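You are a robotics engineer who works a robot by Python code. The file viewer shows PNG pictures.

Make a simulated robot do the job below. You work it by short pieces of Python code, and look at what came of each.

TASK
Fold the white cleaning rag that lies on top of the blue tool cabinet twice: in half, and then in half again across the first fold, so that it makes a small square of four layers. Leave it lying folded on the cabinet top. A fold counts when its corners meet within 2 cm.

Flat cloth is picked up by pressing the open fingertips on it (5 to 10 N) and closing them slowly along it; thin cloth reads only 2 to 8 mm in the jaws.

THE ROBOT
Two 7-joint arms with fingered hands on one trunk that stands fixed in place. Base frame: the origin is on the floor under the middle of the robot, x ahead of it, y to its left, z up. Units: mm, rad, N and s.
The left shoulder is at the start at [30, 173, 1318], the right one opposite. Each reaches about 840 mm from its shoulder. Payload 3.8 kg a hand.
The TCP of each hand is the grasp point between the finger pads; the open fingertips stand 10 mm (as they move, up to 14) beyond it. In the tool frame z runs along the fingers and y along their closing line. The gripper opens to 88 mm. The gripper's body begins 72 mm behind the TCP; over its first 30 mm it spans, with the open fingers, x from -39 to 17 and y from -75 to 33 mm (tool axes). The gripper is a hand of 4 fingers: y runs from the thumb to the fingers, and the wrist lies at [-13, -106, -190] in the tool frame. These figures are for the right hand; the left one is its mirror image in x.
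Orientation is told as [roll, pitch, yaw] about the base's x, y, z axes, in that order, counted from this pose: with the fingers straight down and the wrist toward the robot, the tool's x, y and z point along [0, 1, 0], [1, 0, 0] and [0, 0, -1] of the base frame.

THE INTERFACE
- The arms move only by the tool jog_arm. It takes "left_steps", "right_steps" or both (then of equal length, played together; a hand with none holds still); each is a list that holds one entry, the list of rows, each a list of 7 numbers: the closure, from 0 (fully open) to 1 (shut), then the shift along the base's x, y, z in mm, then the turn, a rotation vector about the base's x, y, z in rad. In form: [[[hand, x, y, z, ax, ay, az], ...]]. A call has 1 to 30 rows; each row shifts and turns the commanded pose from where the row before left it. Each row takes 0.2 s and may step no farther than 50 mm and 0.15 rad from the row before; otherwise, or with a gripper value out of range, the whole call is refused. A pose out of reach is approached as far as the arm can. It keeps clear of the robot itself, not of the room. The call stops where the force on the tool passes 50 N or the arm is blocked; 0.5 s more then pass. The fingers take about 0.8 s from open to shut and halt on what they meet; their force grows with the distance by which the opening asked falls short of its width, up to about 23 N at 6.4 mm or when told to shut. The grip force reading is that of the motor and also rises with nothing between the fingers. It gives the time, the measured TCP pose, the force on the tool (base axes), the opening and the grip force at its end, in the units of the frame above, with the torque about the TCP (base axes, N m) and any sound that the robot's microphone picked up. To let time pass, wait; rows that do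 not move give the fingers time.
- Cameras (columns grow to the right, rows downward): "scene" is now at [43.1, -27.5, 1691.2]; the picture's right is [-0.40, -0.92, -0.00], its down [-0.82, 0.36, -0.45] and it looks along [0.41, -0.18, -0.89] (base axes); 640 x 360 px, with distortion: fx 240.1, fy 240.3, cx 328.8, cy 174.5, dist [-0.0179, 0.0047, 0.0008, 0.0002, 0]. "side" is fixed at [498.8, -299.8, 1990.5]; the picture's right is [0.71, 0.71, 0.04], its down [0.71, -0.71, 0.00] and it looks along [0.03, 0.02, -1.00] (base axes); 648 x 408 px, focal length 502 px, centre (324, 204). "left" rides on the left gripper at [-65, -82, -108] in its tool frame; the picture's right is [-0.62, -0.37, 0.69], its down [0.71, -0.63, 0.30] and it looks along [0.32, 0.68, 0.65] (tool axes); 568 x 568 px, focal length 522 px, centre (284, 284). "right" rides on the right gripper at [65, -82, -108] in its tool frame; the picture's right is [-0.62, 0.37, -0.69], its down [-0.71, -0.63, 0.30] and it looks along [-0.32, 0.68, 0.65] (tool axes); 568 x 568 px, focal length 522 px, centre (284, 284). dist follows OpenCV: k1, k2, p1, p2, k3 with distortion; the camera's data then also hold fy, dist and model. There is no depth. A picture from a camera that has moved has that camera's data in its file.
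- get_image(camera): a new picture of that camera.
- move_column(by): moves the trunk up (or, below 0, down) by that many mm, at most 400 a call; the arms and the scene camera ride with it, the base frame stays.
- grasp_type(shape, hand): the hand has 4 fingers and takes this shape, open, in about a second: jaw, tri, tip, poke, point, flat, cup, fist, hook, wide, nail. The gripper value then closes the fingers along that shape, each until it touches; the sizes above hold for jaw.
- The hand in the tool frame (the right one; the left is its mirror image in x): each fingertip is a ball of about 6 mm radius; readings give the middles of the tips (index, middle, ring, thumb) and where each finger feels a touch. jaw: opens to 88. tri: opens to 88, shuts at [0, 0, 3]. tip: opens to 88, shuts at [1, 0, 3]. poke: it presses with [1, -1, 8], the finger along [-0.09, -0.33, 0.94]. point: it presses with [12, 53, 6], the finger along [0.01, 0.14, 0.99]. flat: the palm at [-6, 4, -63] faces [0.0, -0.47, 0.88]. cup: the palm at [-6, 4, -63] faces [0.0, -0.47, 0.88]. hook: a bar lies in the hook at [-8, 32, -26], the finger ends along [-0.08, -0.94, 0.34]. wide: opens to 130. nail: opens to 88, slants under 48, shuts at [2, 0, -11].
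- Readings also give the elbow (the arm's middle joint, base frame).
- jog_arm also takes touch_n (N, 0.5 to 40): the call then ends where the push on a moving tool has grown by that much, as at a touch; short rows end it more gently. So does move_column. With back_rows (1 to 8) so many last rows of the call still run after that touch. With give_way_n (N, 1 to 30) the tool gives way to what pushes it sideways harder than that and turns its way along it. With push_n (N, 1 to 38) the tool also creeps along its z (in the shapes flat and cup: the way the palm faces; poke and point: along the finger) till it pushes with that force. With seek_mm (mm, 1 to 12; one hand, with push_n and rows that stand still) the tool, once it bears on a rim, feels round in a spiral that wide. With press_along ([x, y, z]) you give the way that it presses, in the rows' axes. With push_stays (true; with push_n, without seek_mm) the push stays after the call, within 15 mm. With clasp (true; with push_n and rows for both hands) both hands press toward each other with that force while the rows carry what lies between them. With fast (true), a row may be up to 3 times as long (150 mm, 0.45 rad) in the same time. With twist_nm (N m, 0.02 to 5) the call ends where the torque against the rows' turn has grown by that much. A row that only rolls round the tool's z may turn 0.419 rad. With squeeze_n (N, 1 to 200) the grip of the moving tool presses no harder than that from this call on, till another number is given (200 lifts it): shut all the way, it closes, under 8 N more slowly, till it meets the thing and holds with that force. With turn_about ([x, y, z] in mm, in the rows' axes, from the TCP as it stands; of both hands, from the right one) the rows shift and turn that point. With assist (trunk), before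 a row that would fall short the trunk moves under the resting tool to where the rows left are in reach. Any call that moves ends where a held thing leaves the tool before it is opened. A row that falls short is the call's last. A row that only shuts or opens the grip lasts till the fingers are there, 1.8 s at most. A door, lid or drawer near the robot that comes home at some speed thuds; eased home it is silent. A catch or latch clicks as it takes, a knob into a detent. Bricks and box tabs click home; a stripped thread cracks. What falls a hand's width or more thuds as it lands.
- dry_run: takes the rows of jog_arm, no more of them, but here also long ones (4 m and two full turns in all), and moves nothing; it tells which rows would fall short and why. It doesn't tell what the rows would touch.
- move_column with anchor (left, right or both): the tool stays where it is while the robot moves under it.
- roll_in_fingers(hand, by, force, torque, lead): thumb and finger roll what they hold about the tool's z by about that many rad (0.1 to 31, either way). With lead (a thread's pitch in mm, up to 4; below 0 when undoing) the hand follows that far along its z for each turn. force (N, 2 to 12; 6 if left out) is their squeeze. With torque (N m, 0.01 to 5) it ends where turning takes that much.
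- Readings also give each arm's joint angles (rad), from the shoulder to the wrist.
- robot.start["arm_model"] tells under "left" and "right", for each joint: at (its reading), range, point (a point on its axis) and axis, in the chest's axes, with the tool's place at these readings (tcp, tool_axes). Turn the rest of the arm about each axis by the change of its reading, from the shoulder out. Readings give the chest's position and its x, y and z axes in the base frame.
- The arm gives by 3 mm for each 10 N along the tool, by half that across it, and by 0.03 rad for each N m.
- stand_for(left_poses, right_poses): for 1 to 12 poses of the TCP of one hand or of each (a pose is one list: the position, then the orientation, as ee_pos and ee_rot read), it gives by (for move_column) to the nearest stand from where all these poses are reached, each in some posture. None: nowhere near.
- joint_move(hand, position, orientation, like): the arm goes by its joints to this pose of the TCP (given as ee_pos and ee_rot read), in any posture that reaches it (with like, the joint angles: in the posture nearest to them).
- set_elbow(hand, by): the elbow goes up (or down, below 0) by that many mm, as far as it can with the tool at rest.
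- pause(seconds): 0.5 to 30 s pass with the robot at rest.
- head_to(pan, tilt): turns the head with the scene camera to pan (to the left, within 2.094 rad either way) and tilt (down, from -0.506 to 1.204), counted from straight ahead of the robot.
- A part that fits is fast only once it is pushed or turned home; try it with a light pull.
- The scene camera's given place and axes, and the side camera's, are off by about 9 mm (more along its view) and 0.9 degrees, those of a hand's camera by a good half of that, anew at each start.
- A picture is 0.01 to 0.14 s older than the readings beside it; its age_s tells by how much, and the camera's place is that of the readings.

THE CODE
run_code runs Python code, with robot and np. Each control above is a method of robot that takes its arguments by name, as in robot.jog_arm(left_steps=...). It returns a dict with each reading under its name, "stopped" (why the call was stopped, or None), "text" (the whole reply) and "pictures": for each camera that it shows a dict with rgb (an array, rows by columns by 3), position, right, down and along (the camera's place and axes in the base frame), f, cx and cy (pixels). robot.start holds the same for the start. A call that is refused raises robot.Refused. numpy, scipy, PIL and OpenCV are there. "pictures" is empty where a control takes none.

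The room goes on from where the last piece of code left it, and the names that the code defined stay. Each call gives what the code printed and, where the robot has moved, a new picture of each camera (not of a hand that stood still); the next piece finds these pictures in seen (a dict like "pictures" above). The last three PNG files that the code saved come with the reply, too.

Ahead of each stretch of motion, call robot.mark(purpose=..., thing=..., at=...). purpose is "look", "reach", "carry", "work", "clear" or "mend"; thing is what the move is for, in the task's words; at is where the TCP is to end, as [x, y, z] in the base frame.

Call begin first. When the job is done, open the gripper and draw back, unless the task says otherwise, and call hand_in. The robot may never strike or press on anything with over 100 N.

Request:
begin()

```text
The code runs in /workdir/runs/start0.
time: 0.0
left_ee_pos: [491.3, -63.7, 1162.3]
left_ee_rot: [0.0, 0.0, 0.001]
left_ft_force: [0.0, -0.3, -0.4]
left_wrist_torque: [0.0, -0.03, 0.01]
left_grip_width: 87.4
left_grasp_force: 0.1
left_shape: jaw
left_fingertips: [[-5.9, 49.3, 2.3], [9.1, 49.4, 3.0], [23.0, 49.2, 0.1], [0.1, -49.9, 0.7]]
left_joint angles: [-1.267, 1.11, -0.979, 1.89, 1.002, 0.194, -0.274]
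left_elbow: [148.0, -42.1, 1529.0]
right_ee_pos: [270.4, -414.2, 1194.4]
right_ee_rot: [0.001, 0.0, 0.0]
right_ft_force: [0.3, -0.5, -0.1]
right_wrist_torque: [0.0, -0.02, 0.0]
right_grip_width: 87.7
right_grasp_force: 0.1
right_shape: jaw
right_fingertips: [[5.1, 49.0, 1.7], [-8.8, 49.9, 3.2], [-22.8, 50.1, 0.4], [-0.4, -50.1, 1.0]]
right_joint angles: [0.965, -0.065, -0.042, 2.391, -2.007, -0.408, 1.037]
right_elbow: [38.5, -299.8, 1616.9]
trunk travel left (down, up): [-325.0, 265.0]
chest position: [0.1, -0.3, 1321.3]
chest axes: [[1.0, -0.0002, -0.0002], [0.0002, 1.0, 0.0002], [0.0002, -0.0002, 1.0]]
head pan, tilt: [-0.408, 1.107]
at 0 s; pictures: scene, right, left, side
```

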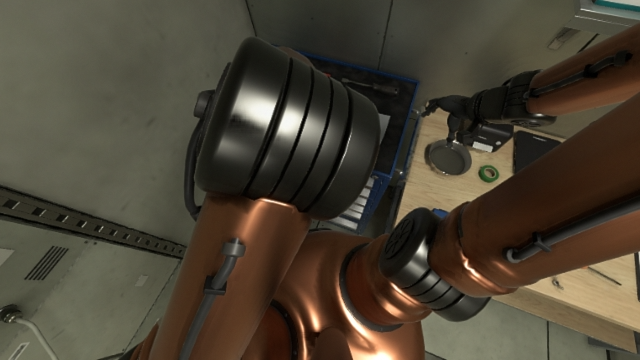

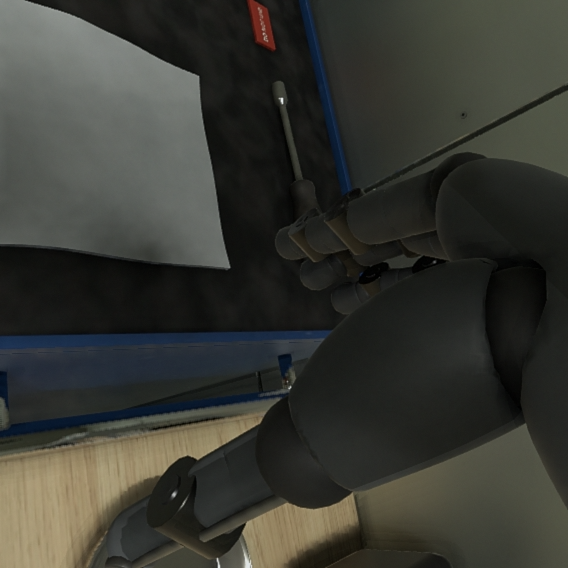

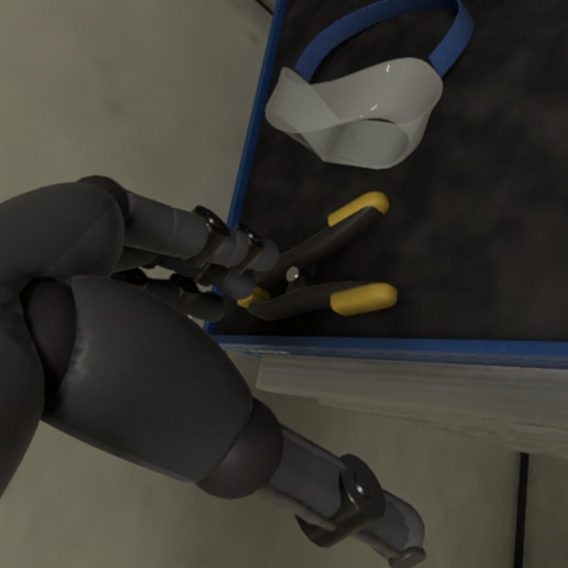

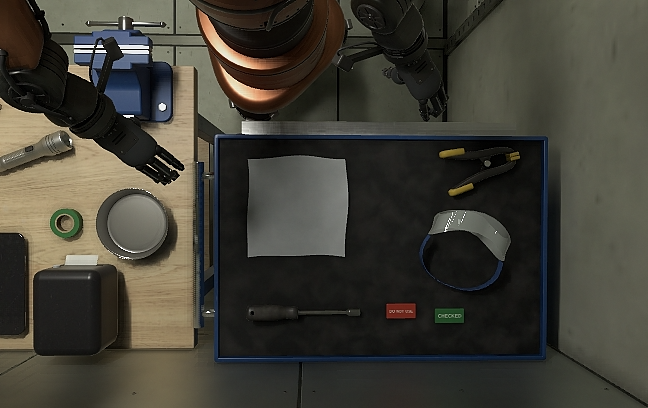

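```python
import numpy as np, cv2
from PIL import Image
S=robot.start
print(S.keys())
for k,p in S['pictures'].items():
    print(k,{kk:(vv if kk!='rgb' else vv.shape) for kk,vv in p.items()})
print(S['arm_model'])
im=S['pictures']['side']['rgb']
Image.fromarray(im[110:380,190:570]).resize((1520,1080),Image.BICUBIC).save('side0.png')
Image.fromarray(S['pictures']['right']['rgb']).resize((1136,1136),Image.BICUBIC).save('right0.png')
Image.fromarray(S['pictures']['scene']['rgb']).resize((1280,720),Image.BICUBIC).save('scene0.png')
```

```text
dict_keys(['stopped', 'text', 'time', 'left_ee_pos', 'left_ee_rot', 'left_ft_force', 'left_wrist_torque', 'left_grip_width', 'left_grasp_force', 'left_shape', 'left_fingertips', 'left_joint angles', 'left_elbow', 'right_ee_pos', 'right_ee_rot', 'right_ft_force', 'right_wrist_torque', 'right_grip_width', 'right_grasp_force', 'right_shape', 'right_fingertips', 'right_joint angles', 'right_elbow', 'trunk travel left (down, up)', 'chest position', 'chest axes', 'head pan, tilt', 'pictures', 'arm_model'])
scene {'position': array([  43.1,  -27.5, 1691.2]), 'right': array([-3.973e-01, -9.177e-01, -1.000e-04]), 'down': array([-0.8204,  0.3552, -0.4481]), 'along': array([ 0.4112, -0.1779, -0.894 ]), 'f': 240.1, 'cx': 328.8, 'cy': 174.5, 'fy': 240.3, 'dist': array([-0.0179,  0.0047,  0.0008,  0.0002,  0.    ]), 'model': 'radial', 'age_s': 0.05, 'rgb': (360, 640, 3)}
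right {'position': array([ 189.3, -350.1, 1303.3]), 'right': array([ 0.3677, -0.6201,  0.693 ]), 'down': array([-0.6302, -0.7142, -0.3046]), 'along': array([ 0.6838, -0.3248, -0.6534]), 'f': 521.8, 'cx': 284.0, 'cy': 284.0, 'age_s': 0.035, 'rgb': (568, 568, 3)}
left {'position': array([ 409. , -129.7, 1271.9]), 'right': array([-0.3682, -0.6201, -0.6928]), 'down': array([-0.6295,  0.7146, -0.305 ]), 'along': array([ 0.6842,  0.3237, -0.6535]), 'f': 521.8, 'cx': 284.0, 'cy': 284.0, 'age_s': 0.046, 'rgb': (568, 568, 3)}
side {'position': array([ 498.8, -299.8, 1990.5]), 'right': array([0.7067, 0.7064, 0.0387]), 'down': array([ 0.7068, -0.7074,  0.0043]), 'along': array([ 0.0304,  0.0243, -0.9992]), 'f': 501.9, 'cx': 324.0, 'cy': 204.0, 'age_s': 0.127, 'rgb': (408, 648, 3)}
{'left': {'at': [-1.26781, 1.11073, -0.97896, 1.89019, 1.00269, 0.19321, -0.27384], 'range': [[-2.25147, 2.25147], [-1.46608, 2.05949], [-2.56563, 2.56563], [0.03491, 2.56563], [-2.86234, 2.86234], [-2.00713, 2.00713], [-3.00197, 3.00197]], 'point': [[29.8, 119.4, -152.3], [29.8, 173.7, -3.8], [55.6, 110.7, 65.0], [146.6, -41.9, 208.5], [235.6, -60.7, 163.1], [385.1, -50.3, 27.1], [427.2, -50.3, -28.8]], 'axis': [[-0.0002, 0.3431, 0.9393], [0.9545, 0.2803, -0.1022], [-0.2672, 0.651, -0.7105], [0.4224, 0.7418, 0.5209], [-0.7384, -0.0516, 0.6724], [-0.2157, 0.9627, -0.1631], [-0.602, 0.0003, 0.7985]], 'slides': [False, False, False, False, False, False, False], 'tcp': [491.0, -63.0, -162.7], 'tool_axes': [[0.0002, 1.0, -0.0003], [1.0, -0.0002, 0.0003], [0.0003, -0.0003, -1.0]]}, 'right': {'at': [0.96587, -0.06528, -0.04119, 2.3918, -2.00661, -0.40823, 1.03638], 'range': [[-2.25147, 2.25147], [-1.46608, 2.05949], [-2.56563, 2.56563], [0.03491, 2.56563], [-2.86234, 2.86234], [-2.00713, 2.00713], [-3.00197, 3.00197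]], 'point': [[29.8, -119.0, -152.3], [29.8, -173.2, -3.7], [26.2, -201.4, 88.7], [36.7, -296.1, 296.4], [86.8, -356.9, 232.2], [165.9, -426.1, 59.2], [208.0, -426.1, 3.3]], 'axis': [[0.0002, 0.3427, -0.9394], [0.8226, 0.5342, 0.195], [-0.0373, -0.2916, 0.9558], [0.8452, 0.5011, 0.1858], [0.3907, -0.3419, -0.8547], [-0.6875, 0.5091, -0.5179], [0.6016, -0.0002, -0.7988]], 'slides': [False, False, False, False, False, False, False], 'tcp': [271.7, -413.6, -130.6], 'tool_axes': [[0.0, 1.0, -0.0003], [1.0, 0.0, -0.0003], [-0.0003, -0.0003, -1.0]]}}
at 0 s; pictures: side0.png, right0.png, scene0.png
```

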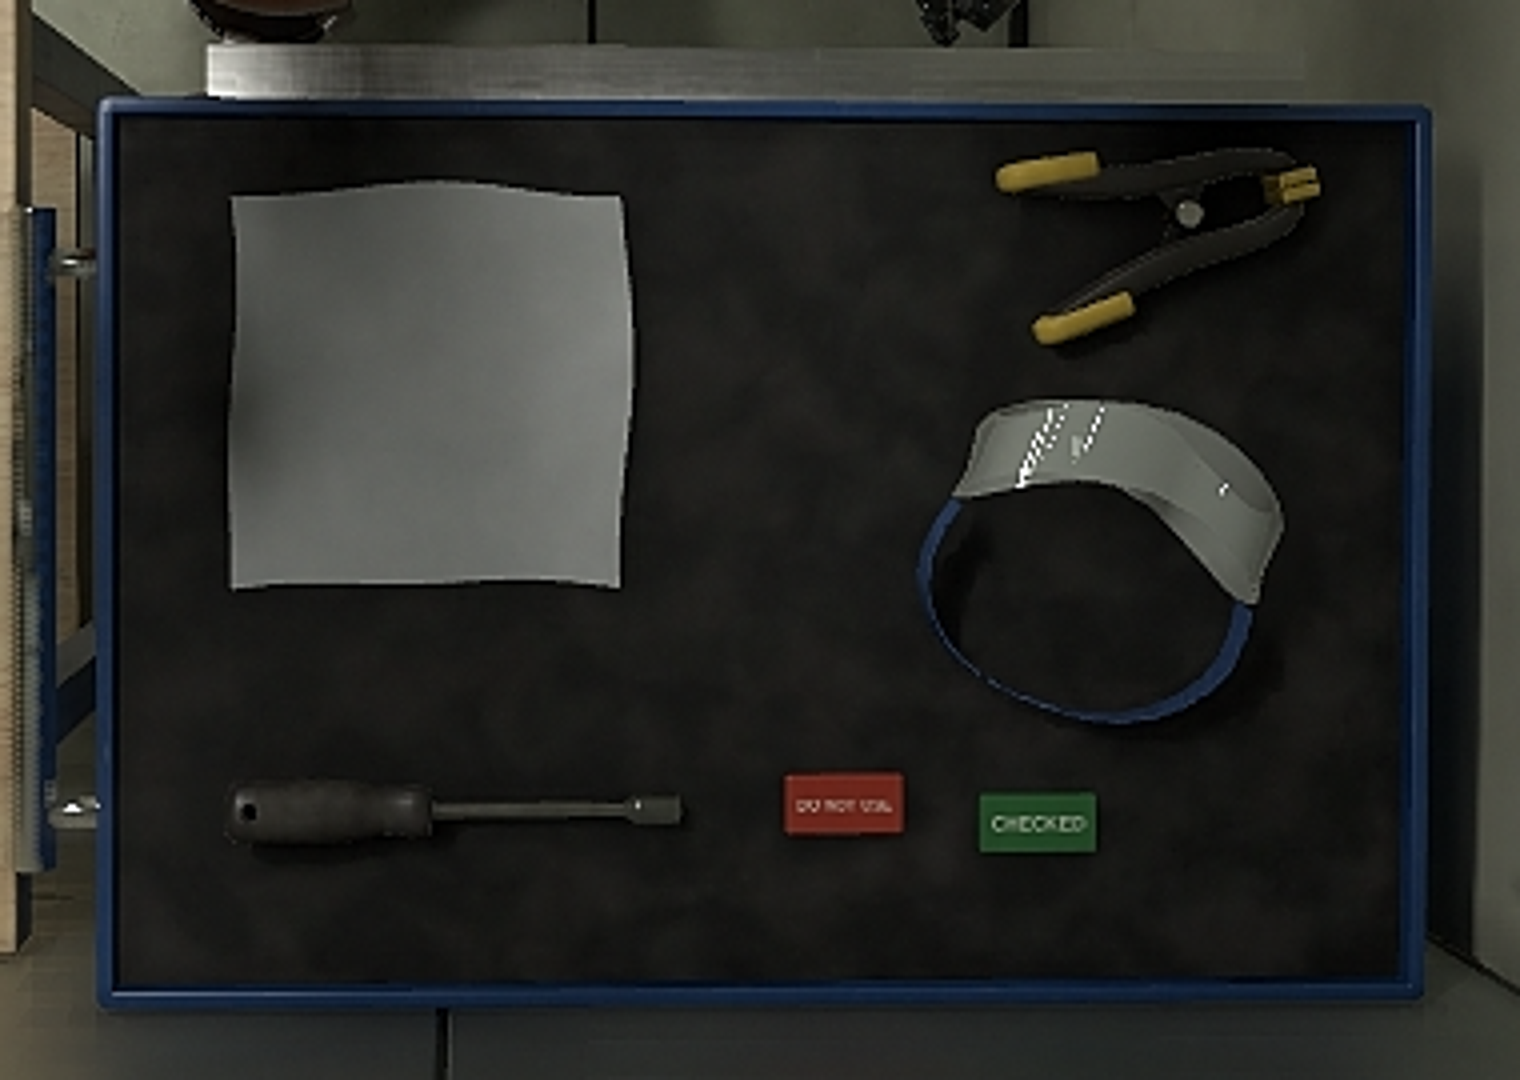

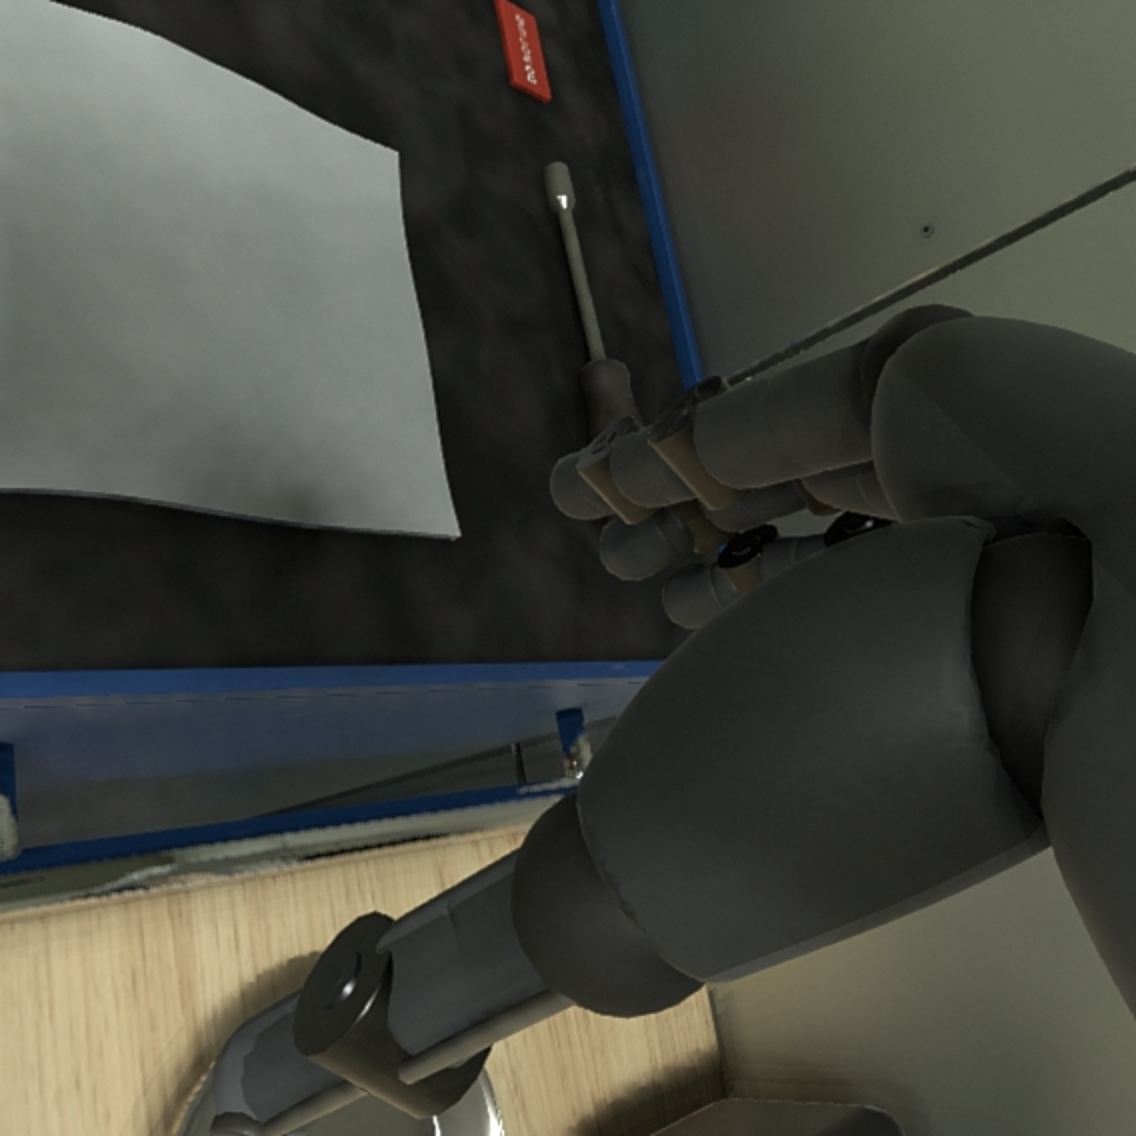

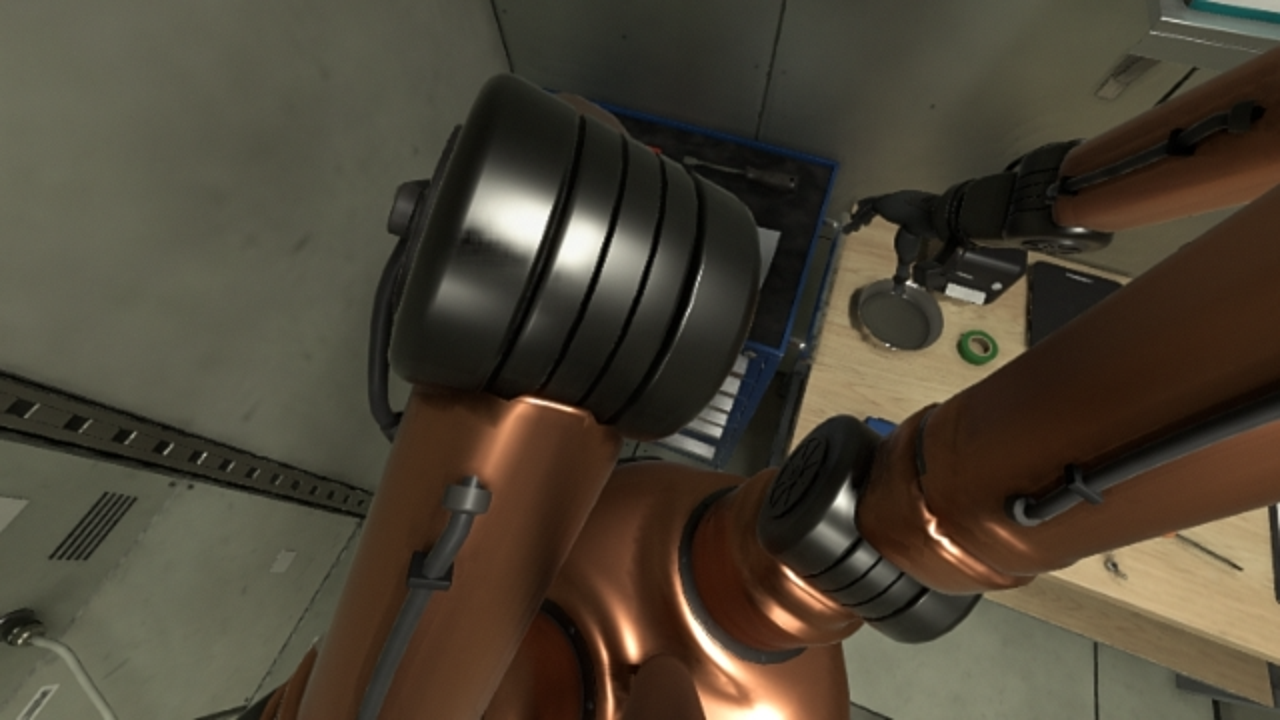

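```python
def ray(p,u,v):
    x=(u-p['cx'])/p['f']; y=(v-p['cy'])/p.get('fy',p['f'])
    if 'dist' in p:
        K=np.array([[p['f'],0,p['cx']],[0,p['fy'],p['cy']],[0,0,1.]])
        x,y=cv2.undistortPoints(np.array([[[u,v]]],float),K,np.array(p['dist']))[0,0]
    d=np.array(p['along'])+x*np.array(p['right'])+y*np.array(p['down'])
    return np.array(p['position'],float),d/np.linalg.norm(d)
def tri(*rays):
    A=np.zeros((3,3));b=np.zeros(3)
    for o,d in rays:
        M=np.eye(3)-np.outer(d,d);A+=M;b+=M@o
    X=np.linalg.solve(A,b)
    return X.round(1),[round(float(np.linalg.norm((np.eye(3)-np.outer(d,d))@(X-o))),1) for o,d in rays]
def onz(p,u,v,z):
    o,d=ray(p,u,v); return o+d*(z-o[2])/d[2]
def proj(p,X):
    q=np.array(X,float)-p['position']
    x=q@p['right']/(q@p['along']);y=q@p['down']/(q@p['along'])
    if 'dist' in p:
        k1,k2,p1,p2,k3=p['dist'];r2=x*x+y*y
        x,y=x*(1+k1*r2+k2*r2*r2)+2*p1*x*y+p2*(r2+2*x*x),y*(1+k1*r2+k2*r2*r2)+p1*(r2+2*y*y)+2*p2*x*y
    return np.array([p['cx']+p['f']*x,p['cy']+p.get('fy',p['f'])*y])
P=S['pictures']
sd=lambda x,y:(x/4+190,y/4+110)
print('far-left',tri(ray(P['side'],*sd(232,588)),ray(P['right'],230,269),ray(P['scene'],390.5,116)))
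print('far-left',tri(ray(P['side'],*sd(232,588)),ray(P['right'],230,269)))
print('far-right',tri(ray(P['side'],*sd(620,587)),ray(P['right'],199.5,76.5)))
print('redtag',tri(ray(P['side'],*sd(785,833)),ray(P['right'],275,50)))
print('clamp pivot',tri(ray(P['side'],*sd(1189,212)),ray(P['left'],292,274)))
print('clamp handle',tri(ray(P['side'],*sd(1000,179)),ray(P['left'],396,295)))
print('cab corner',tri(ray(P['side'],*sd(98,1005)),ray(P['scene'],419,81)))
print('cab corner near',tri(ray(P['side'],*sd(98,98)),ray(P['scene'],391,177)))
for z in (1000,1010,1020):
    print(z,[onz(P['side'],*sd(*c),z).round(0) for c in [(232,197),(622,197),(620,587),(232,588)]])
    print(z,[onz(P['right'],*c,z).round(0) for c in [(199.5,76.5),(230,269)]])
```

```text
far-left (array([ 493.2, -462.4,  987.7]), [6.5, 9.5, 12.2])
far-left (array([ 496.6, -460.3,  971.7]), [0.9, 0.9])
far-right (array([ 635.5, -320.2,  974.6]), [0.5, 0.5])
redtag (array([ 783.5, -348.1,  976.2]), [1.8, 1.8])
clamp pivot (array([704.8,   7.4, 991. ]), [8.3, 8.3])
clamp handle (array([625.5, -46.1, 978.3]), [8.6, 8.6])
cab corner (array([ 590.1, -643.4, 1018.9]), [5.1, 5.1])
cab corner near (array([ 276.8, -336.9, 1002.6]), [7.5, 7.5])
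1000 [array([ 361., -319., 1000.]), array([ 496., -183., 1000.]), array([ 632., -320., 1000.]), array([ 497., -455., 1000.])]
1000 [array([ 601., -322., 1000.]), array([ 470., -452., 1000.])]
1010 [array([ 363., -319., 1010.]), array([ 496., -184., 1010.]), array([ 631., -320., 1010.]), array([ 497., -453., 1010.])]
1010 [array([ 587., -323., 1010.]), array([ 461., -448., 1010.])]
1020 [array([ 364., -319., 1020.]), array([ 497., -185., 1020.]), array([ 629., -320., 1020.]), array([ 497., -452., 1020.])]
1020 [array([ 574., -324., 1020.]), array([ 452., -445., 1020.])]
at 0 s; pictures: none, as the robot has not moved
```

```python
def avg(cam,n=6):
    ims=[]
    for i in range(n):
        r=robot.get_image(camera=cam); p=r['pictures'][cam]; ims.append(p['rgb'].astype(float))
    q=dict(p); q['rgb']=np.mean(ims,0); return q
R0=avg('right'); SD0=avg('side'); L0=avg('left'); SC0=avg('scene')
U=np.array([1,1,0])/2**.5; V=np.array([1,-1,0])/2**.5; O=np.array([497,-320,0.])
def W(u,v,z): return O+u*U+v*V+np.array([0,0,z])
def UV(X): X=np.array(X,float); return np.array([(X-O)@U,(X-O)@V,X[2]])
def ortho(p,z,rng=(-160,160,-160,160),s=3,gain=1.0,grid=True):
    us=np.arange(rng[0],rng[1],1/s); vs=np.arange(rng[2],rng[3],1/s)
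    uu,vv=np.meshgrid(us,vs)
    X=O+uu[...,None]*U+vv[...,None]*V+np.array([0,0,z])
    q=X-p['position']; d=q@p['along']
    x=q@p['right']/d;y=q@p['down']/d
    if 'dist' in p:
        k1,k2,p1,p2,k3=p['dist'];r2=x*x+y*y
        x,y=x*(1+k1*r2+k2*r2*r2)+2*p1*x*y+p2*(r2+2*x*x),y*(1+k1*r2+k2*r2*r2)+p1*(r2+2*y*y)+2*p2*x*y
    mx=(p['cx']+p['f']*x-.5).astype(np.float32);my=(p['cy']+p.get('fy',p['f'])*y-.5).astype(np.float32)
    mx[d<=0]=-10
    im=cv2.remap(np.asarray(p['rgb'],np.float32),mx,my,cv2.INTER_CUBIC)
    im=np.clip(im*gain,0,255).astype(np.uint8).copy()
    if grid:
        for g in range(-400,401,50):
            if rng[0]<=g<rng[1]:
                c=int((g-rng[0])*s); im[::6,c]=(255,255,0); cv2.putText(im,str(g),(c+2,12),0,.4,(255,255,0))
            if rng[2]<=g<rng[3]:
                c=int((g-rng[2])*s); im[c,::6]=(255,255,0); cv2.putText(im,str(g),(2,c-2),0,.4,(255,255,0))
    return im
Image.fromarray(np.hstack([ortho(SD0,973,s=2.5,gain=1.5),ortho(R0,973,s=2.5,gain=1.5)])).save('o.png')
im=R0['rgb'][0:290,0:250]
Image.fromarray(np.clip((im-40)*2.2,0,255).astype(np.uint8)).resize((1000,1160),Image.BICUBIC).save('r.png')
```

```text
at 0 s; pictures: o.png, r.png
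```

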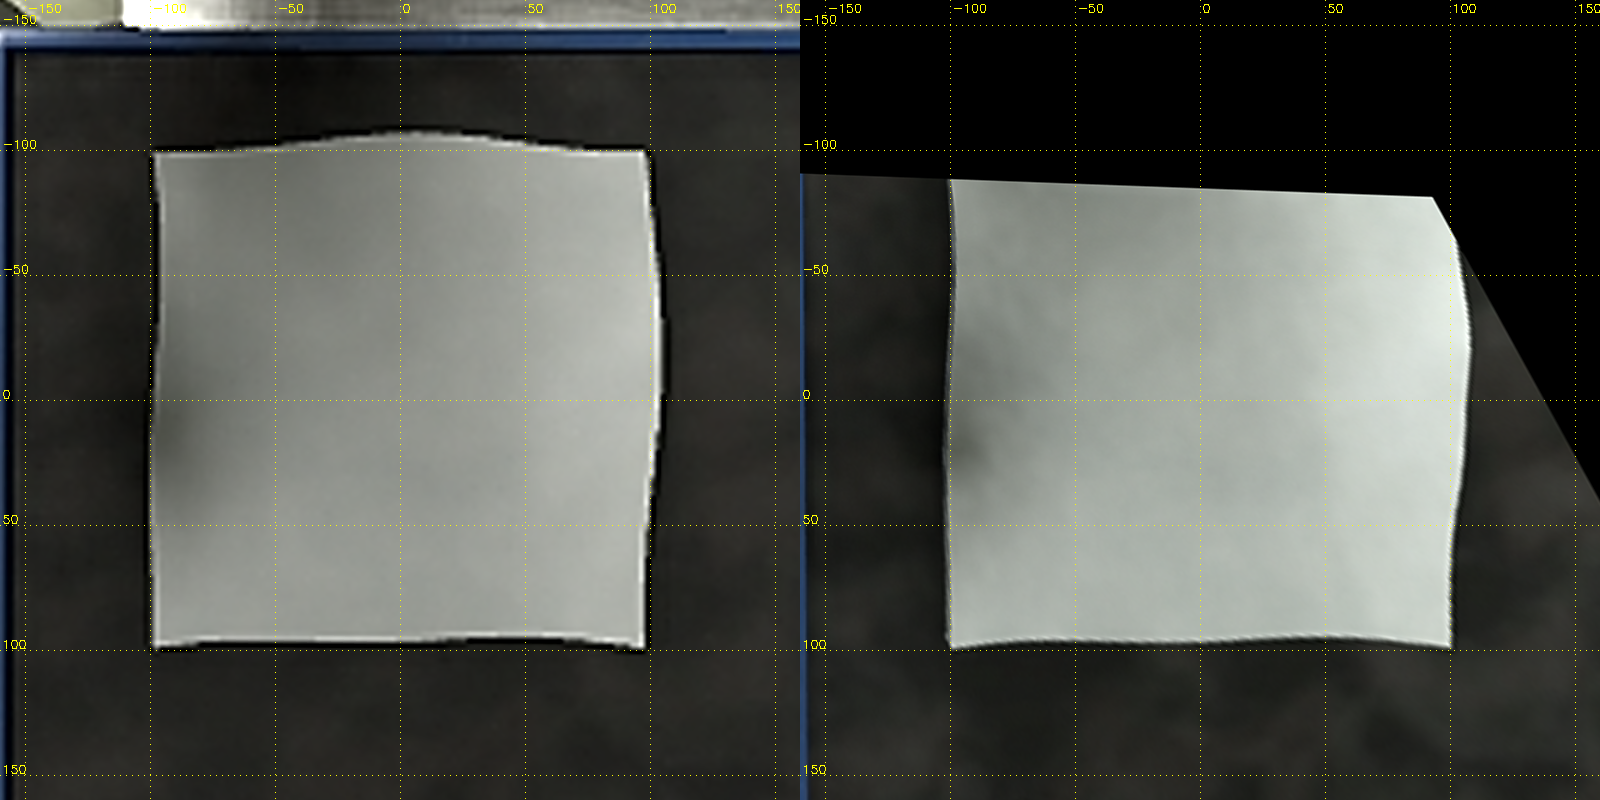

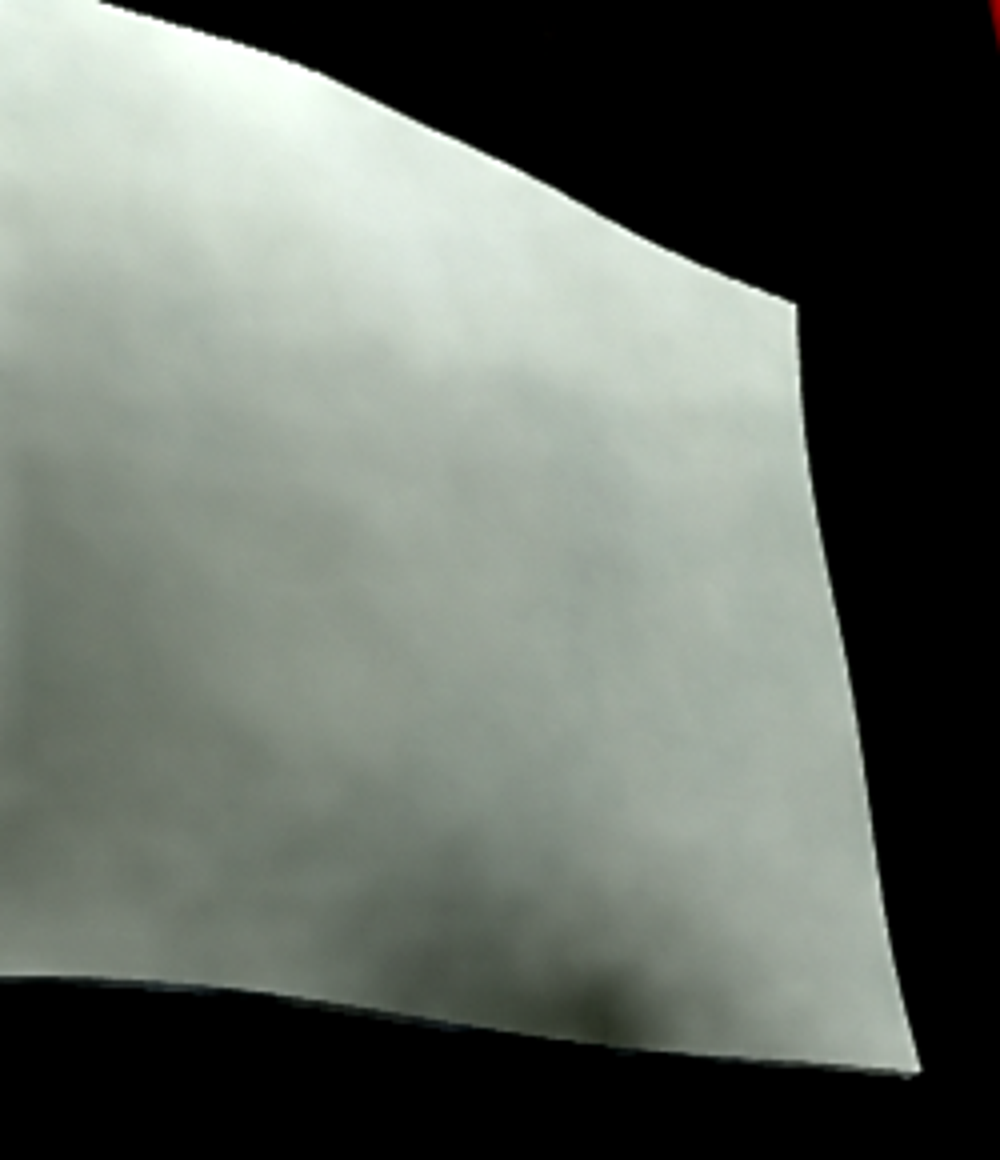

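```python
g=R0['rgb'].mean(2)
def edge_col(x,y0,y1):
    c=g[y0:y1,x]; d=np.abs(np.diff(c)); i=d.argmax(); a=max(i-2,0); w=d[a:i+3]; return y0+1+(w*np.arange(a,a+len(w))).sum()/w.sum()
def edge_row(y,x0,x1):
    c=g[y,x0:x1]; d=np.abs(np.diff(c)); i=d.argmax(); a=max(i-2,0); w=d[a:i+3]; return x0+1+(w*np.arange(a,a+len(w))).sum()/w.sum()
e1=np.array([UV(onz(R0,x+.5,edge_col(x,0,90),973)) for x in range(36,198)])
e2=np.array([UV(onz(R0,edge_row(y,190,245),y+.5,973)) for y in range(80,266)])
e3=np.array([UV(onz(R0,x+.5,edge_col(x,235,280),973)) for x in range(2,226)])
im=np.full((900,1200,3),255,np.uint8)
for k,(a,b) in enumerate([(e1[:,1],e1[:,0]-100),(e2[:,0],e2[:,1]-100),(e3[:,1],e3[:,0]+100)]):
    for x,y in zip(a,b): cv2.circle(im,(int(600+x*5.5),int(150+300*k-y*20+(60 if k==0 else -40 if k==1 else 0))),2,(0,0,200),-1)
for x in range(-100,101,20): cv2.line(im,(int(600+x*5.5),0),(int(600+x*5.5),900),(200,200,200))
Image.fromarray(im).save('e.png')

from scipy.spatial.transform import Rotation as Rot
from scipy.optimize import least_squares
AM=S['arm_model']
RB=np.array([[0,1,0],[1,0,0],[0,0,-1.]]).T
def Rrpy(r): return Rot.from_euler('xyz',r).as_matrix()@RB
def rpy(R): return Rot.from_matrix(R@RB.T).as_euler('xyz')
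def fk(h,q,chest):
    m=AM[h]; R=np.eye(3); t=np.zeros(3); pts=[]
    for i in range(7):
        p=np.array(m['point'][i]); a=np.array(m['axis'][i]); a=a/np.linalg.norm(a)
        pts.append(R@p+t+chest)
        Ri=Rot.from_rotvec(a*(q[i]-m['at'][i])).as_matrix()
        t=R@(p-Ri@p)+t; R=R@Ri
    return R@np.array(m['tcp'])+t+chest, R@np.array(m['tool_axes']).T, np.array(pts)
for h in ('left','right'):
    p,R,pts=fk(h,S[h+'_joint angles'],np.array(S['chest position'])); print(p,rpy(R),pts.round(0))
def ik(h,pos,R,q0,chest,w=0.3):
    rg=np.array(AM[h]['range']); q0=np.clip(np.array(q0,float),rg[:,0]+.021,rg[:,1]-.021)
    def f(q):
        p,Rr,_=fk(h,q,chest)
        return np.r_[p-pos,200*Rot.from_matrix(Rr@R.T).as_rotvec(),w*(q-q0)]
    s=least_squares(f,q0,bounds=(rg[:,0]+.02,rg[:,1]-.02))
    return s.x,np.linalg.norm(s.fun[:6])
D=np.pi/180
for name,h,uv,yaws in [('B','left',(75,-85),(-45,-90,-110,-135)),('A','left',(-75,-85),(-45,-90,-110,-135)),('C','right',(75,85),(-45,0,45)),('D','right',(-75,85),(-45,0,45))]:
    for yw in yaws:
        pose=list(W(*uv,982))+[0,0,yw*D]
        r=robot.stand_for(**{h+'_poses':[pose]})
        print(name,h,yw,r['text'])
```

```text
[ 491.18683049  -63.06802471 1158.70106772] [-0.00063117  0.00040199 -0.00015562] [[  30.  119. 1169.]
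 [  30.  173. 1317.]
 [  56.  110. 1386.]
 [ 147.  -42. 1530.]
 [ 236.  -61. 1485.]
 [ 385.  -50. 1349.]
 [ 427.  -50. 1293.]]
[ 271.92206633 -414.18480772 1190.76421051] [-0.00065343  0.00023702 -0.00033217] [[  30. -119. 1169.]
 [  30. -173. 1318.]
 [  26. -202. 1410.]
 [  37. -296. 1618.]
 [  87. -357. 1554.]
 [ 166. -427. 1381.]
 [ 208. -427. 1325.]]
B left -45 by: -100.0
B left -90 by: -100.0
B left -110 by: -100.0
B left -135 by: None
A left -45 by: -100.0
A left -90 by: -100.0
A left -110 by: -100.0
A left -135 by: None
C right -45 by: -100.0
C right 0 by: -100.0
C right 45 by: -100.0
D right -45 by: 0.0
D right 0 by: 0.0
D right 45 by: -100.0
at 0 s; pictures: scene, side, e.png
```

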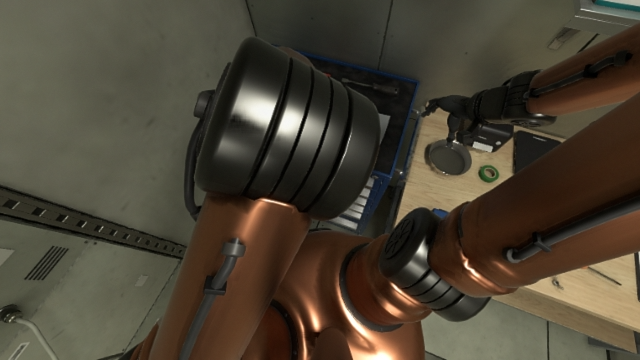

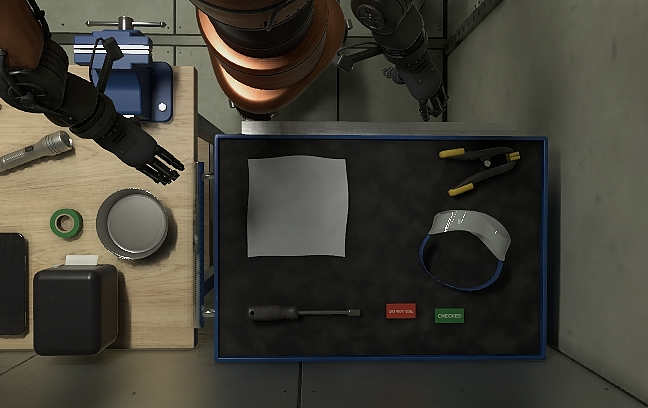

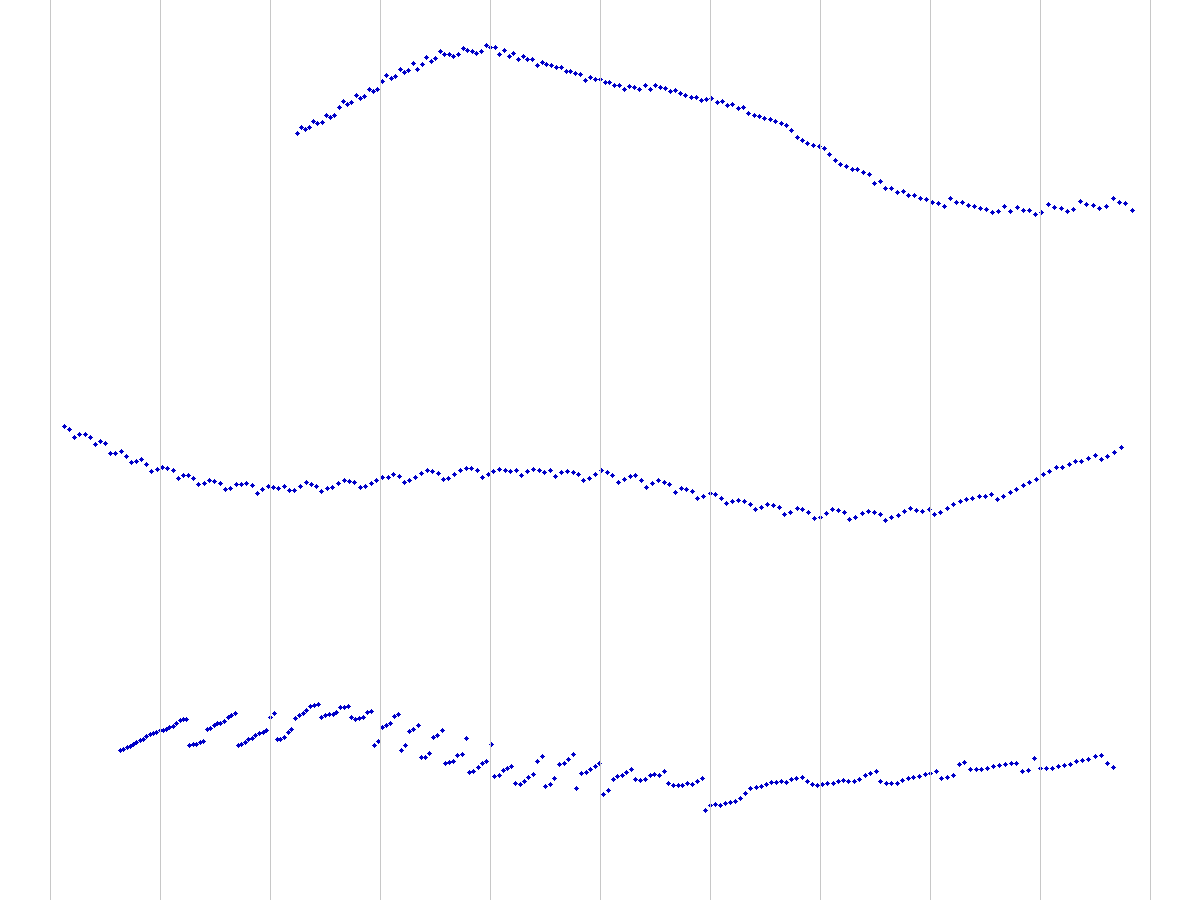

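```python
for N in range(5,18):
    out=[]
    for a,b in [(e1[:,1],e1[:,0]),(e2[:,0],e2[:,1])]:
        kn=np.linspace(-100,100,N+1)
        A=np.stack([np.interp(a,kn,np.eye(N+1)[i]) for i in range(N+1)],1)
        c=np.linalg.lstsq(A,b,rcond=None)[0]; out.append(round(float(np.std(A@c-b)),3))
    print(N,out)
def Rh(yaw,tu=0,tv=0):
    # yaw, then lean: tu>0 moves the wrist toward +u, tv>0 toward +v (degrees)
    Z=np.array([0,0,1.])
    return Rot.from_rotvec(np.cross(Z,U)*tu*D).as_matrix()@Rot.from_rotvec(np.cross(Z,V)*tv*D).as_matrix()@Rrpy([0,0,yaw*D])
for dz in (-100,-150):
  ch=np.array([0,0,1321.3+dz])
  for name,h,uv,z,ors in [('B','left',(73,-85),982,[(-110,0,0),(-120,0,0),(-120,0,-8),(-135,0,-10)]),('mid','left',(0,-85),1060,[(-120,-15,-8)]),('A','left',(-55,-85),990,[(-120,-30,-8),(-120,-45,-8),(-120,-45,-15),(-135,-45,-15)]),
                        ('C','right',(73,80),982,[(45,0,0)]),('D','right',(-55,80),990,[(45,-30,0)])]:
    for o in ors:
        q,e=ik(h,W(*uv,z),Rh(*o),S[h+'_joint angles'],ch)
        p,R,pts=fk(h,q,ch)
        print(dz,name,o,round(e,1),q.round(2),'elb',UV(pts[3]).round(0),'wr',UV(pts[5]).round(0))
```

```text
5 [0.283, 0.243]
6 [0.301, 0.186]
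7 [0.353, 0.177]
8 [0.166, 0.162]
9 [0.212, 0.16]
10 [0.164, 0.156]
11 [0.164, 0.153]
12 [0.144, 0.151]
13 [0.139, 0.147]
14 [0.134, 0.146]
15 [0.127, 0.143]
16 [0.128, 0.143]
17 [0.127, 0.146]
-100 B (-110, 0, 0) 0.0 [-0.65  1.4  -0.42  0.95  0.89  1.07 -1.87] elb [  90. -375. 1302.] wr [ 174. -118. 1172.]
-100 B (-120, 0, 0) 0.0 [-0.63  1.49 -0.48  0.75  0.88  1.26 -1.92] elb [  90. -368. 1273.] wr [ 179. -100. 1172.]
-100 B (-120, 0, -8) 0.0 [-0.61  1.37 -0.34  1.    0.87  1.04 -2.12] elb [ 101. -379. 1309.] wr [ 179. -126. 1168.]
-100 B (-135, 0, -10) 0.0 [-0.62  1.46 -0.41  0.81  0.83  1.24 -2.25] elb [  95. -371. 1282.] wr [ 179. -105. 1171.]
-100 mid (-120, -15, -8) 0.0 [-0.93  1.19 -0.41  1.17  0.67  0.9  -1.84] elb [  20. -401. 1383.] wr [  54. -126. 1267.]
-100 A (-120, -30, -8) 0.0 [-1.14  1.38 -0.47  1.16  0.52  0.71 -1.61] elb [ -57. -391. 1345.] wr [ -57. -126. 1204.]
-100 A (-120, -45, -8) 0.0 [-1.3   1.5  -0.65  1.08  0.43  0.78 -1.43] elb [-111. -400. 1319.] wr [-112. -126. 1196.]
-100 A (-120, -45, -15) 0.0 [-1.3   1.41 -0.56  1.24  0.35  0.57 -1.49] elb [-107. -408. 1343.] wr [-107. -149. 1191.]
-100 A (-135, -45, -15) 0.0 [-1.27  1.49 -0.61  1.04  0.38  0.84 -1.69] elb [-103. -396. 1318.] wr [-112. -122. 1197.]
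-100 C (45, 0, 0) 0.0 [ 0.33  0.98 -0.21  1.12 -2.47 -0.8   1.44] elb [-140. -141. 1326.] wr [ -33.   93. 1172.]
-100 D (45, -30, 0) 0.0 [ 0.92  0.92  0.14  1.28 -2.17 -1.08  0.82] elb [-289. -127. 1300.] wr [-242.   93. 1101.]
-150 B (-110, 0, 0) 0.0 [-0.69  1.31 -0.45  0.96  0.87  1.13 -1.81] elb [  86. -383. 1281.] wr [ 174. -118. 1172.]
-150 B (-120, 0, 0) 0.0 [-0.67  1.41 -0.49  0.77  0.87  1.31 -1.88] elb [  87. -374. 1252.] wr [ 179. -100. 1172.]
-150 B (-120, 0, -8) 0.0 [-0.65  1.28 -0.37  1.02  0.86  1.1  -2.06] elb [  96. -388. 1288.] wr [ 179. -126. 1168.]
-150 B (-135, 0, -10) 0.0 [-0.65  1.37 -0.43  0.83  0.82  1.3  -2.2 ] elb [  92. -378. 1261.] wr [ 179. -105. 1171.]
-150 mid (-120, -15, -8) 0.0 [-0.97  1.14 -0.47  1.12  0.67  1.01 -1.79] elb [  14. -412. 1350.] wr [  54. -126. 1267.]
-150 A (-120, -30, -8) 0.0 [-1.17  1.3  -0.52  1.15  0.52  0.81 -1.59] elb [ -60. -403. 1319.] wr [ -57. -126. 1204.]
-150 A (-120, -45, -8) 0.0 [-1.33  1.42 -0.69  1.08  0.42  0.86 -1.44] elb [-110. -410. 1294.] wr [-112. -126. 1196.]
-150 A (-120, -45, -15) 0.0 [-1.33  1.33 -0.6   1.24  0.36  0.66 -1.51] elb [-106. -421. 1318.] wr [-107. -149. 1191.]
-150 A (-135, -45, -15) 0.0 [-1.29  1.41 -0.64  1.04  0.37  0.93 -1.7 ] elb [-102. -406. 1293.] wr [-112. -122. 1197.]
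-150 C (45, 0, 0) 0.0 [ 0.29  0.89 -0.22  1.13 -2.52 -0.86  1.52] elb [-144. -152. 1305.] wr [ -33.   93. 1172.]
-150 D (45, -30, 0) 0.0 [ 0.9   0.81  0.14  1.34 -2.17 -1.1   0.89] elb [-290. -139. 1286.] wr [-242.   93. 1101.]
at 0 s; pictures: none, as the robot has not moved
```

```python
from scipy.spatial.transform import Slerp
from scipy.interpolate import CubicSpline, PchipInterpolator
last=S
def pose(h): return np.array(last[h+'_ee_pos'],float),Rrpy(last[h+'_ee_rot'])
def rows_from(ps,Rs,gs):
    rows=[]
    for i in range(1,len(ps)):
        rows.append([float(np.clip(gs[i],0,1))]+[float(x) for x in ps[i]-ps[i-1]]+[float(x) for x in Rot.from_matrix(Rs[i]@Rs[i-1].T).as_rotvec()])
    return rows
def path(h,wps,n,g0,ease=0.5,start=None):
    # wps: list of (t in 0..1, pos, R, closure)
    p0,R0_=start or pose(h)
    ts=[0]+[w[0] for w in wps]
    s=np.linspace(0,1,n+1); s=(1-ease)*s+ease*(1-np.cos(np.pi*s))/2; s[-1]=1
    ps=PchipInterpolator(ts,[p0]+[w[1] for w in wps])(s)
    Rs=Slerp(ts,Rot.from_matrix([R0_]+[w[2] for w in wps]))(np.clip(s,0,1)).as_matrix()
    gs=np.interp(s,ts,[g0]+[w[3] for w in wps])
    return rows_from(ps,Rs,gs)
def chk(rows): a=np.array(rows); return np.linalg.norm(a[:,1:4],axis=1).max().round(1),np.linalg.norm(a[:,4:],axis=1).max().round(3)
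def tips(h,r=None):
    r=r or last; return np.array(r[h+'_ee_pos'])+np.array(r[h+'_fingertips'])@Rrpy(r[h+'_ee_rot']).T
def show(r,hs=('left','right')):
    global last; last=r
    print('t',r['time'],'stopped',r['stopped'])
    for h in hs:
        print(h,'uvz',UV(r[h+'_ee_pos']).round(1),'rot',np.round(np.array(r[h+'_ee_rot'])/D,1),'F',r[h+'_ft_force'],'w',r[h+'_grip_width'],'gf',r[h+'_grasp_force'],'q',r[h+'_joint angles'],'elb',UV(r[h+'_elbow']).round(0))
        print('   tips',[UV(t).round(1).tolist() for t in tips(h,r)])
robot.mark(purpose='reach',thing='white cleaning rag',at=[float(x) for x in W(71,-85,985)])
r=robot.move_column(by=-100); show(r)
RL=Rh(-130,0,-6); RR=Rh(45)
l=path('left',[(1,W(71,-85,1022),RL,0.52)],19,0,ease=0.4)
rr=path('right',[(0.5,W(-70,15,1080),Rh(22.5),0.26),(1,W(71,80,1022),RR,0.52)],19,0,ease=0.4)
print(chk(l),chk(rr))
print(robot.dry_run(left_steps=[l],right_steps=[rr])['text'])
```

```text
t 1.8 stopped None
left uvz [ 178.4 -185.  1066.8] rot [0.  0.  0.1] F [-0.3, -0.2, 0.2] w 87.4 gf 0.1 q [-1.276, 1.11, -0.991, 1.888, 0.995, 0.206, -0.265] elb [ -53. -443. 1432.]
   tips [[209.1, -146.0, 1064.5], [219.8, -156.6, 1063.8], [229.5, -166.6, 1066.7], [143.2, -220.4, 1066.1]]
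right uvz [-225.7  -92.2 1096.9] rot [0.1 0.  0. ] F [0.1, 0.0, 1.1] w 88.0 gf 0.0 q [0.942, -0.073, -0.061, 2.389, -2.032, -0.41, 1.066] elb [-308. -347. 1521.]
   tips [[-187.5, -61.2, 1095.2], [-196.6, -50.7, 1093.7], [-206.4, -40.7, 1096.5], [-261.4, -127.4, 1095.9]]
(np.float64(9.9), np.float64(0.147)) (np.float64(22.8), np.float64(0.051))
every row is in reach
left fingertips at the last pose, as now bent (base frame): [[451.0, -244.0, 1015.0], [461.0, -254.0, 1015.0], [471.0, -263.0, 1020.0], [518.0, -172.0, 1016.0]]
right fingertips at the last pose, as now bent (base frame): [[634.0, -287.0, 1016.0], [645.0, -297.0, 1015.0], [655.0, -307.0, 1018.0], [568.0, -361.0, 1017.0]]
at 2 s; pictures: scene, right, left, side
```

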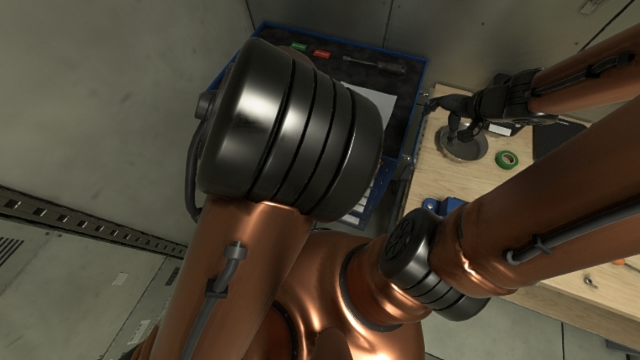

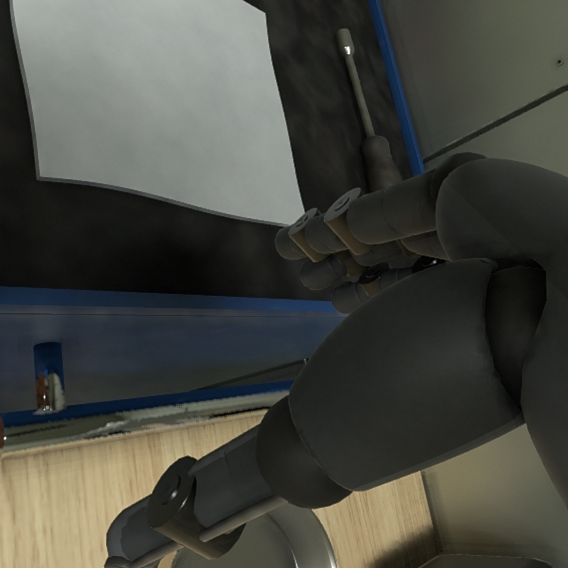

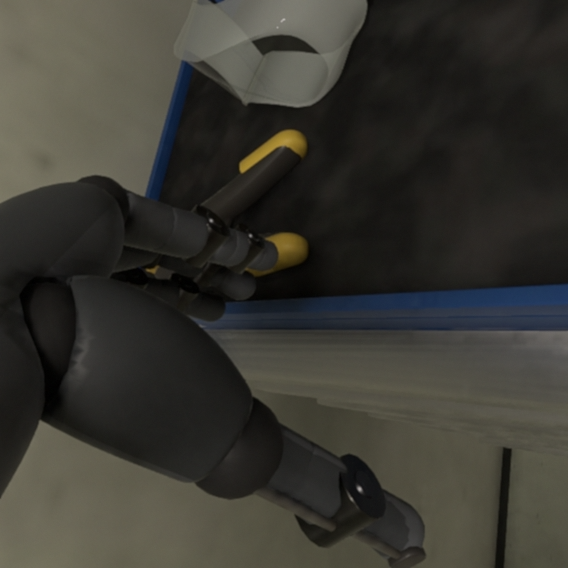

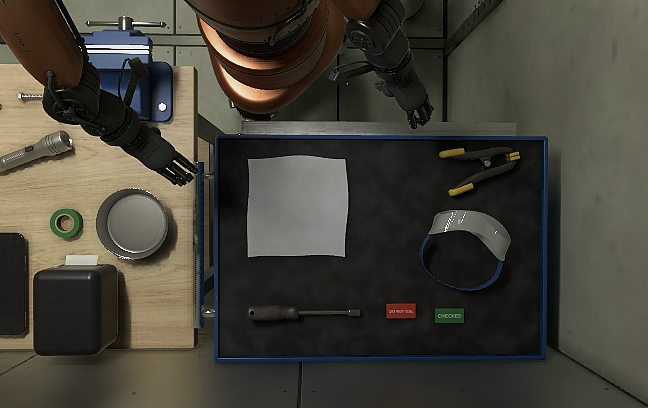

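```python
R1=seen['right']
X,e=tri(ray(R1,266,13),ray(R0,199.5,76.5)); print(UV(X),e)
X,e=tri(ray(R1,39.5,177),ray(SD0,*sd(232,197))); print(UV(X),e)
zc=X[2]
assert zc<990
r=robot.jog_arm(left_steps=[l],right_steps=[rr]); show(r)
```

```text
[ 98.85352801  98.42926394 973.9       ] [0.1, 0.1]
[-99.34850276 -98.92423869 967.4       ] [0.6, 0.6]
t 6.8 stopped None
left uvz [  69.7  -85.3 1017.8] rot [   6.1   -0.7 -130.2] F [-0.3, -0.8, -0.3] w 42.3 gf 0.1 q [-0.347, 1.405, 0.361, 0.799, -0.009, 1.166, -1.791] elb [ 157. -390. 1277.]
   tips [[42.2, -87.4, 1013.5], [43.2, -73.7, 1016.0], [43.4, -59.9, 1020.6], [97.0, -87.0, 1014.6]]
right uvz [  71.6   79.1 1018.8] rot [-0.2  0.2 45.1] F [0.8, 0.7, -0.5] w 42.4 gf 0.1 q [0.309, 0.909, -0.206, 1.147, -2.513, -0.827, 1.494] elb [-146. -150. 1350.]
   tips [[100.1, 74.0, 1014.6], [98.9, 88.7, 1015.3], [98.2, 102.7, 1018.7], [44.2, 79.3, 1017.2]]
at 7 s; pictures: scene, right, left, side
```

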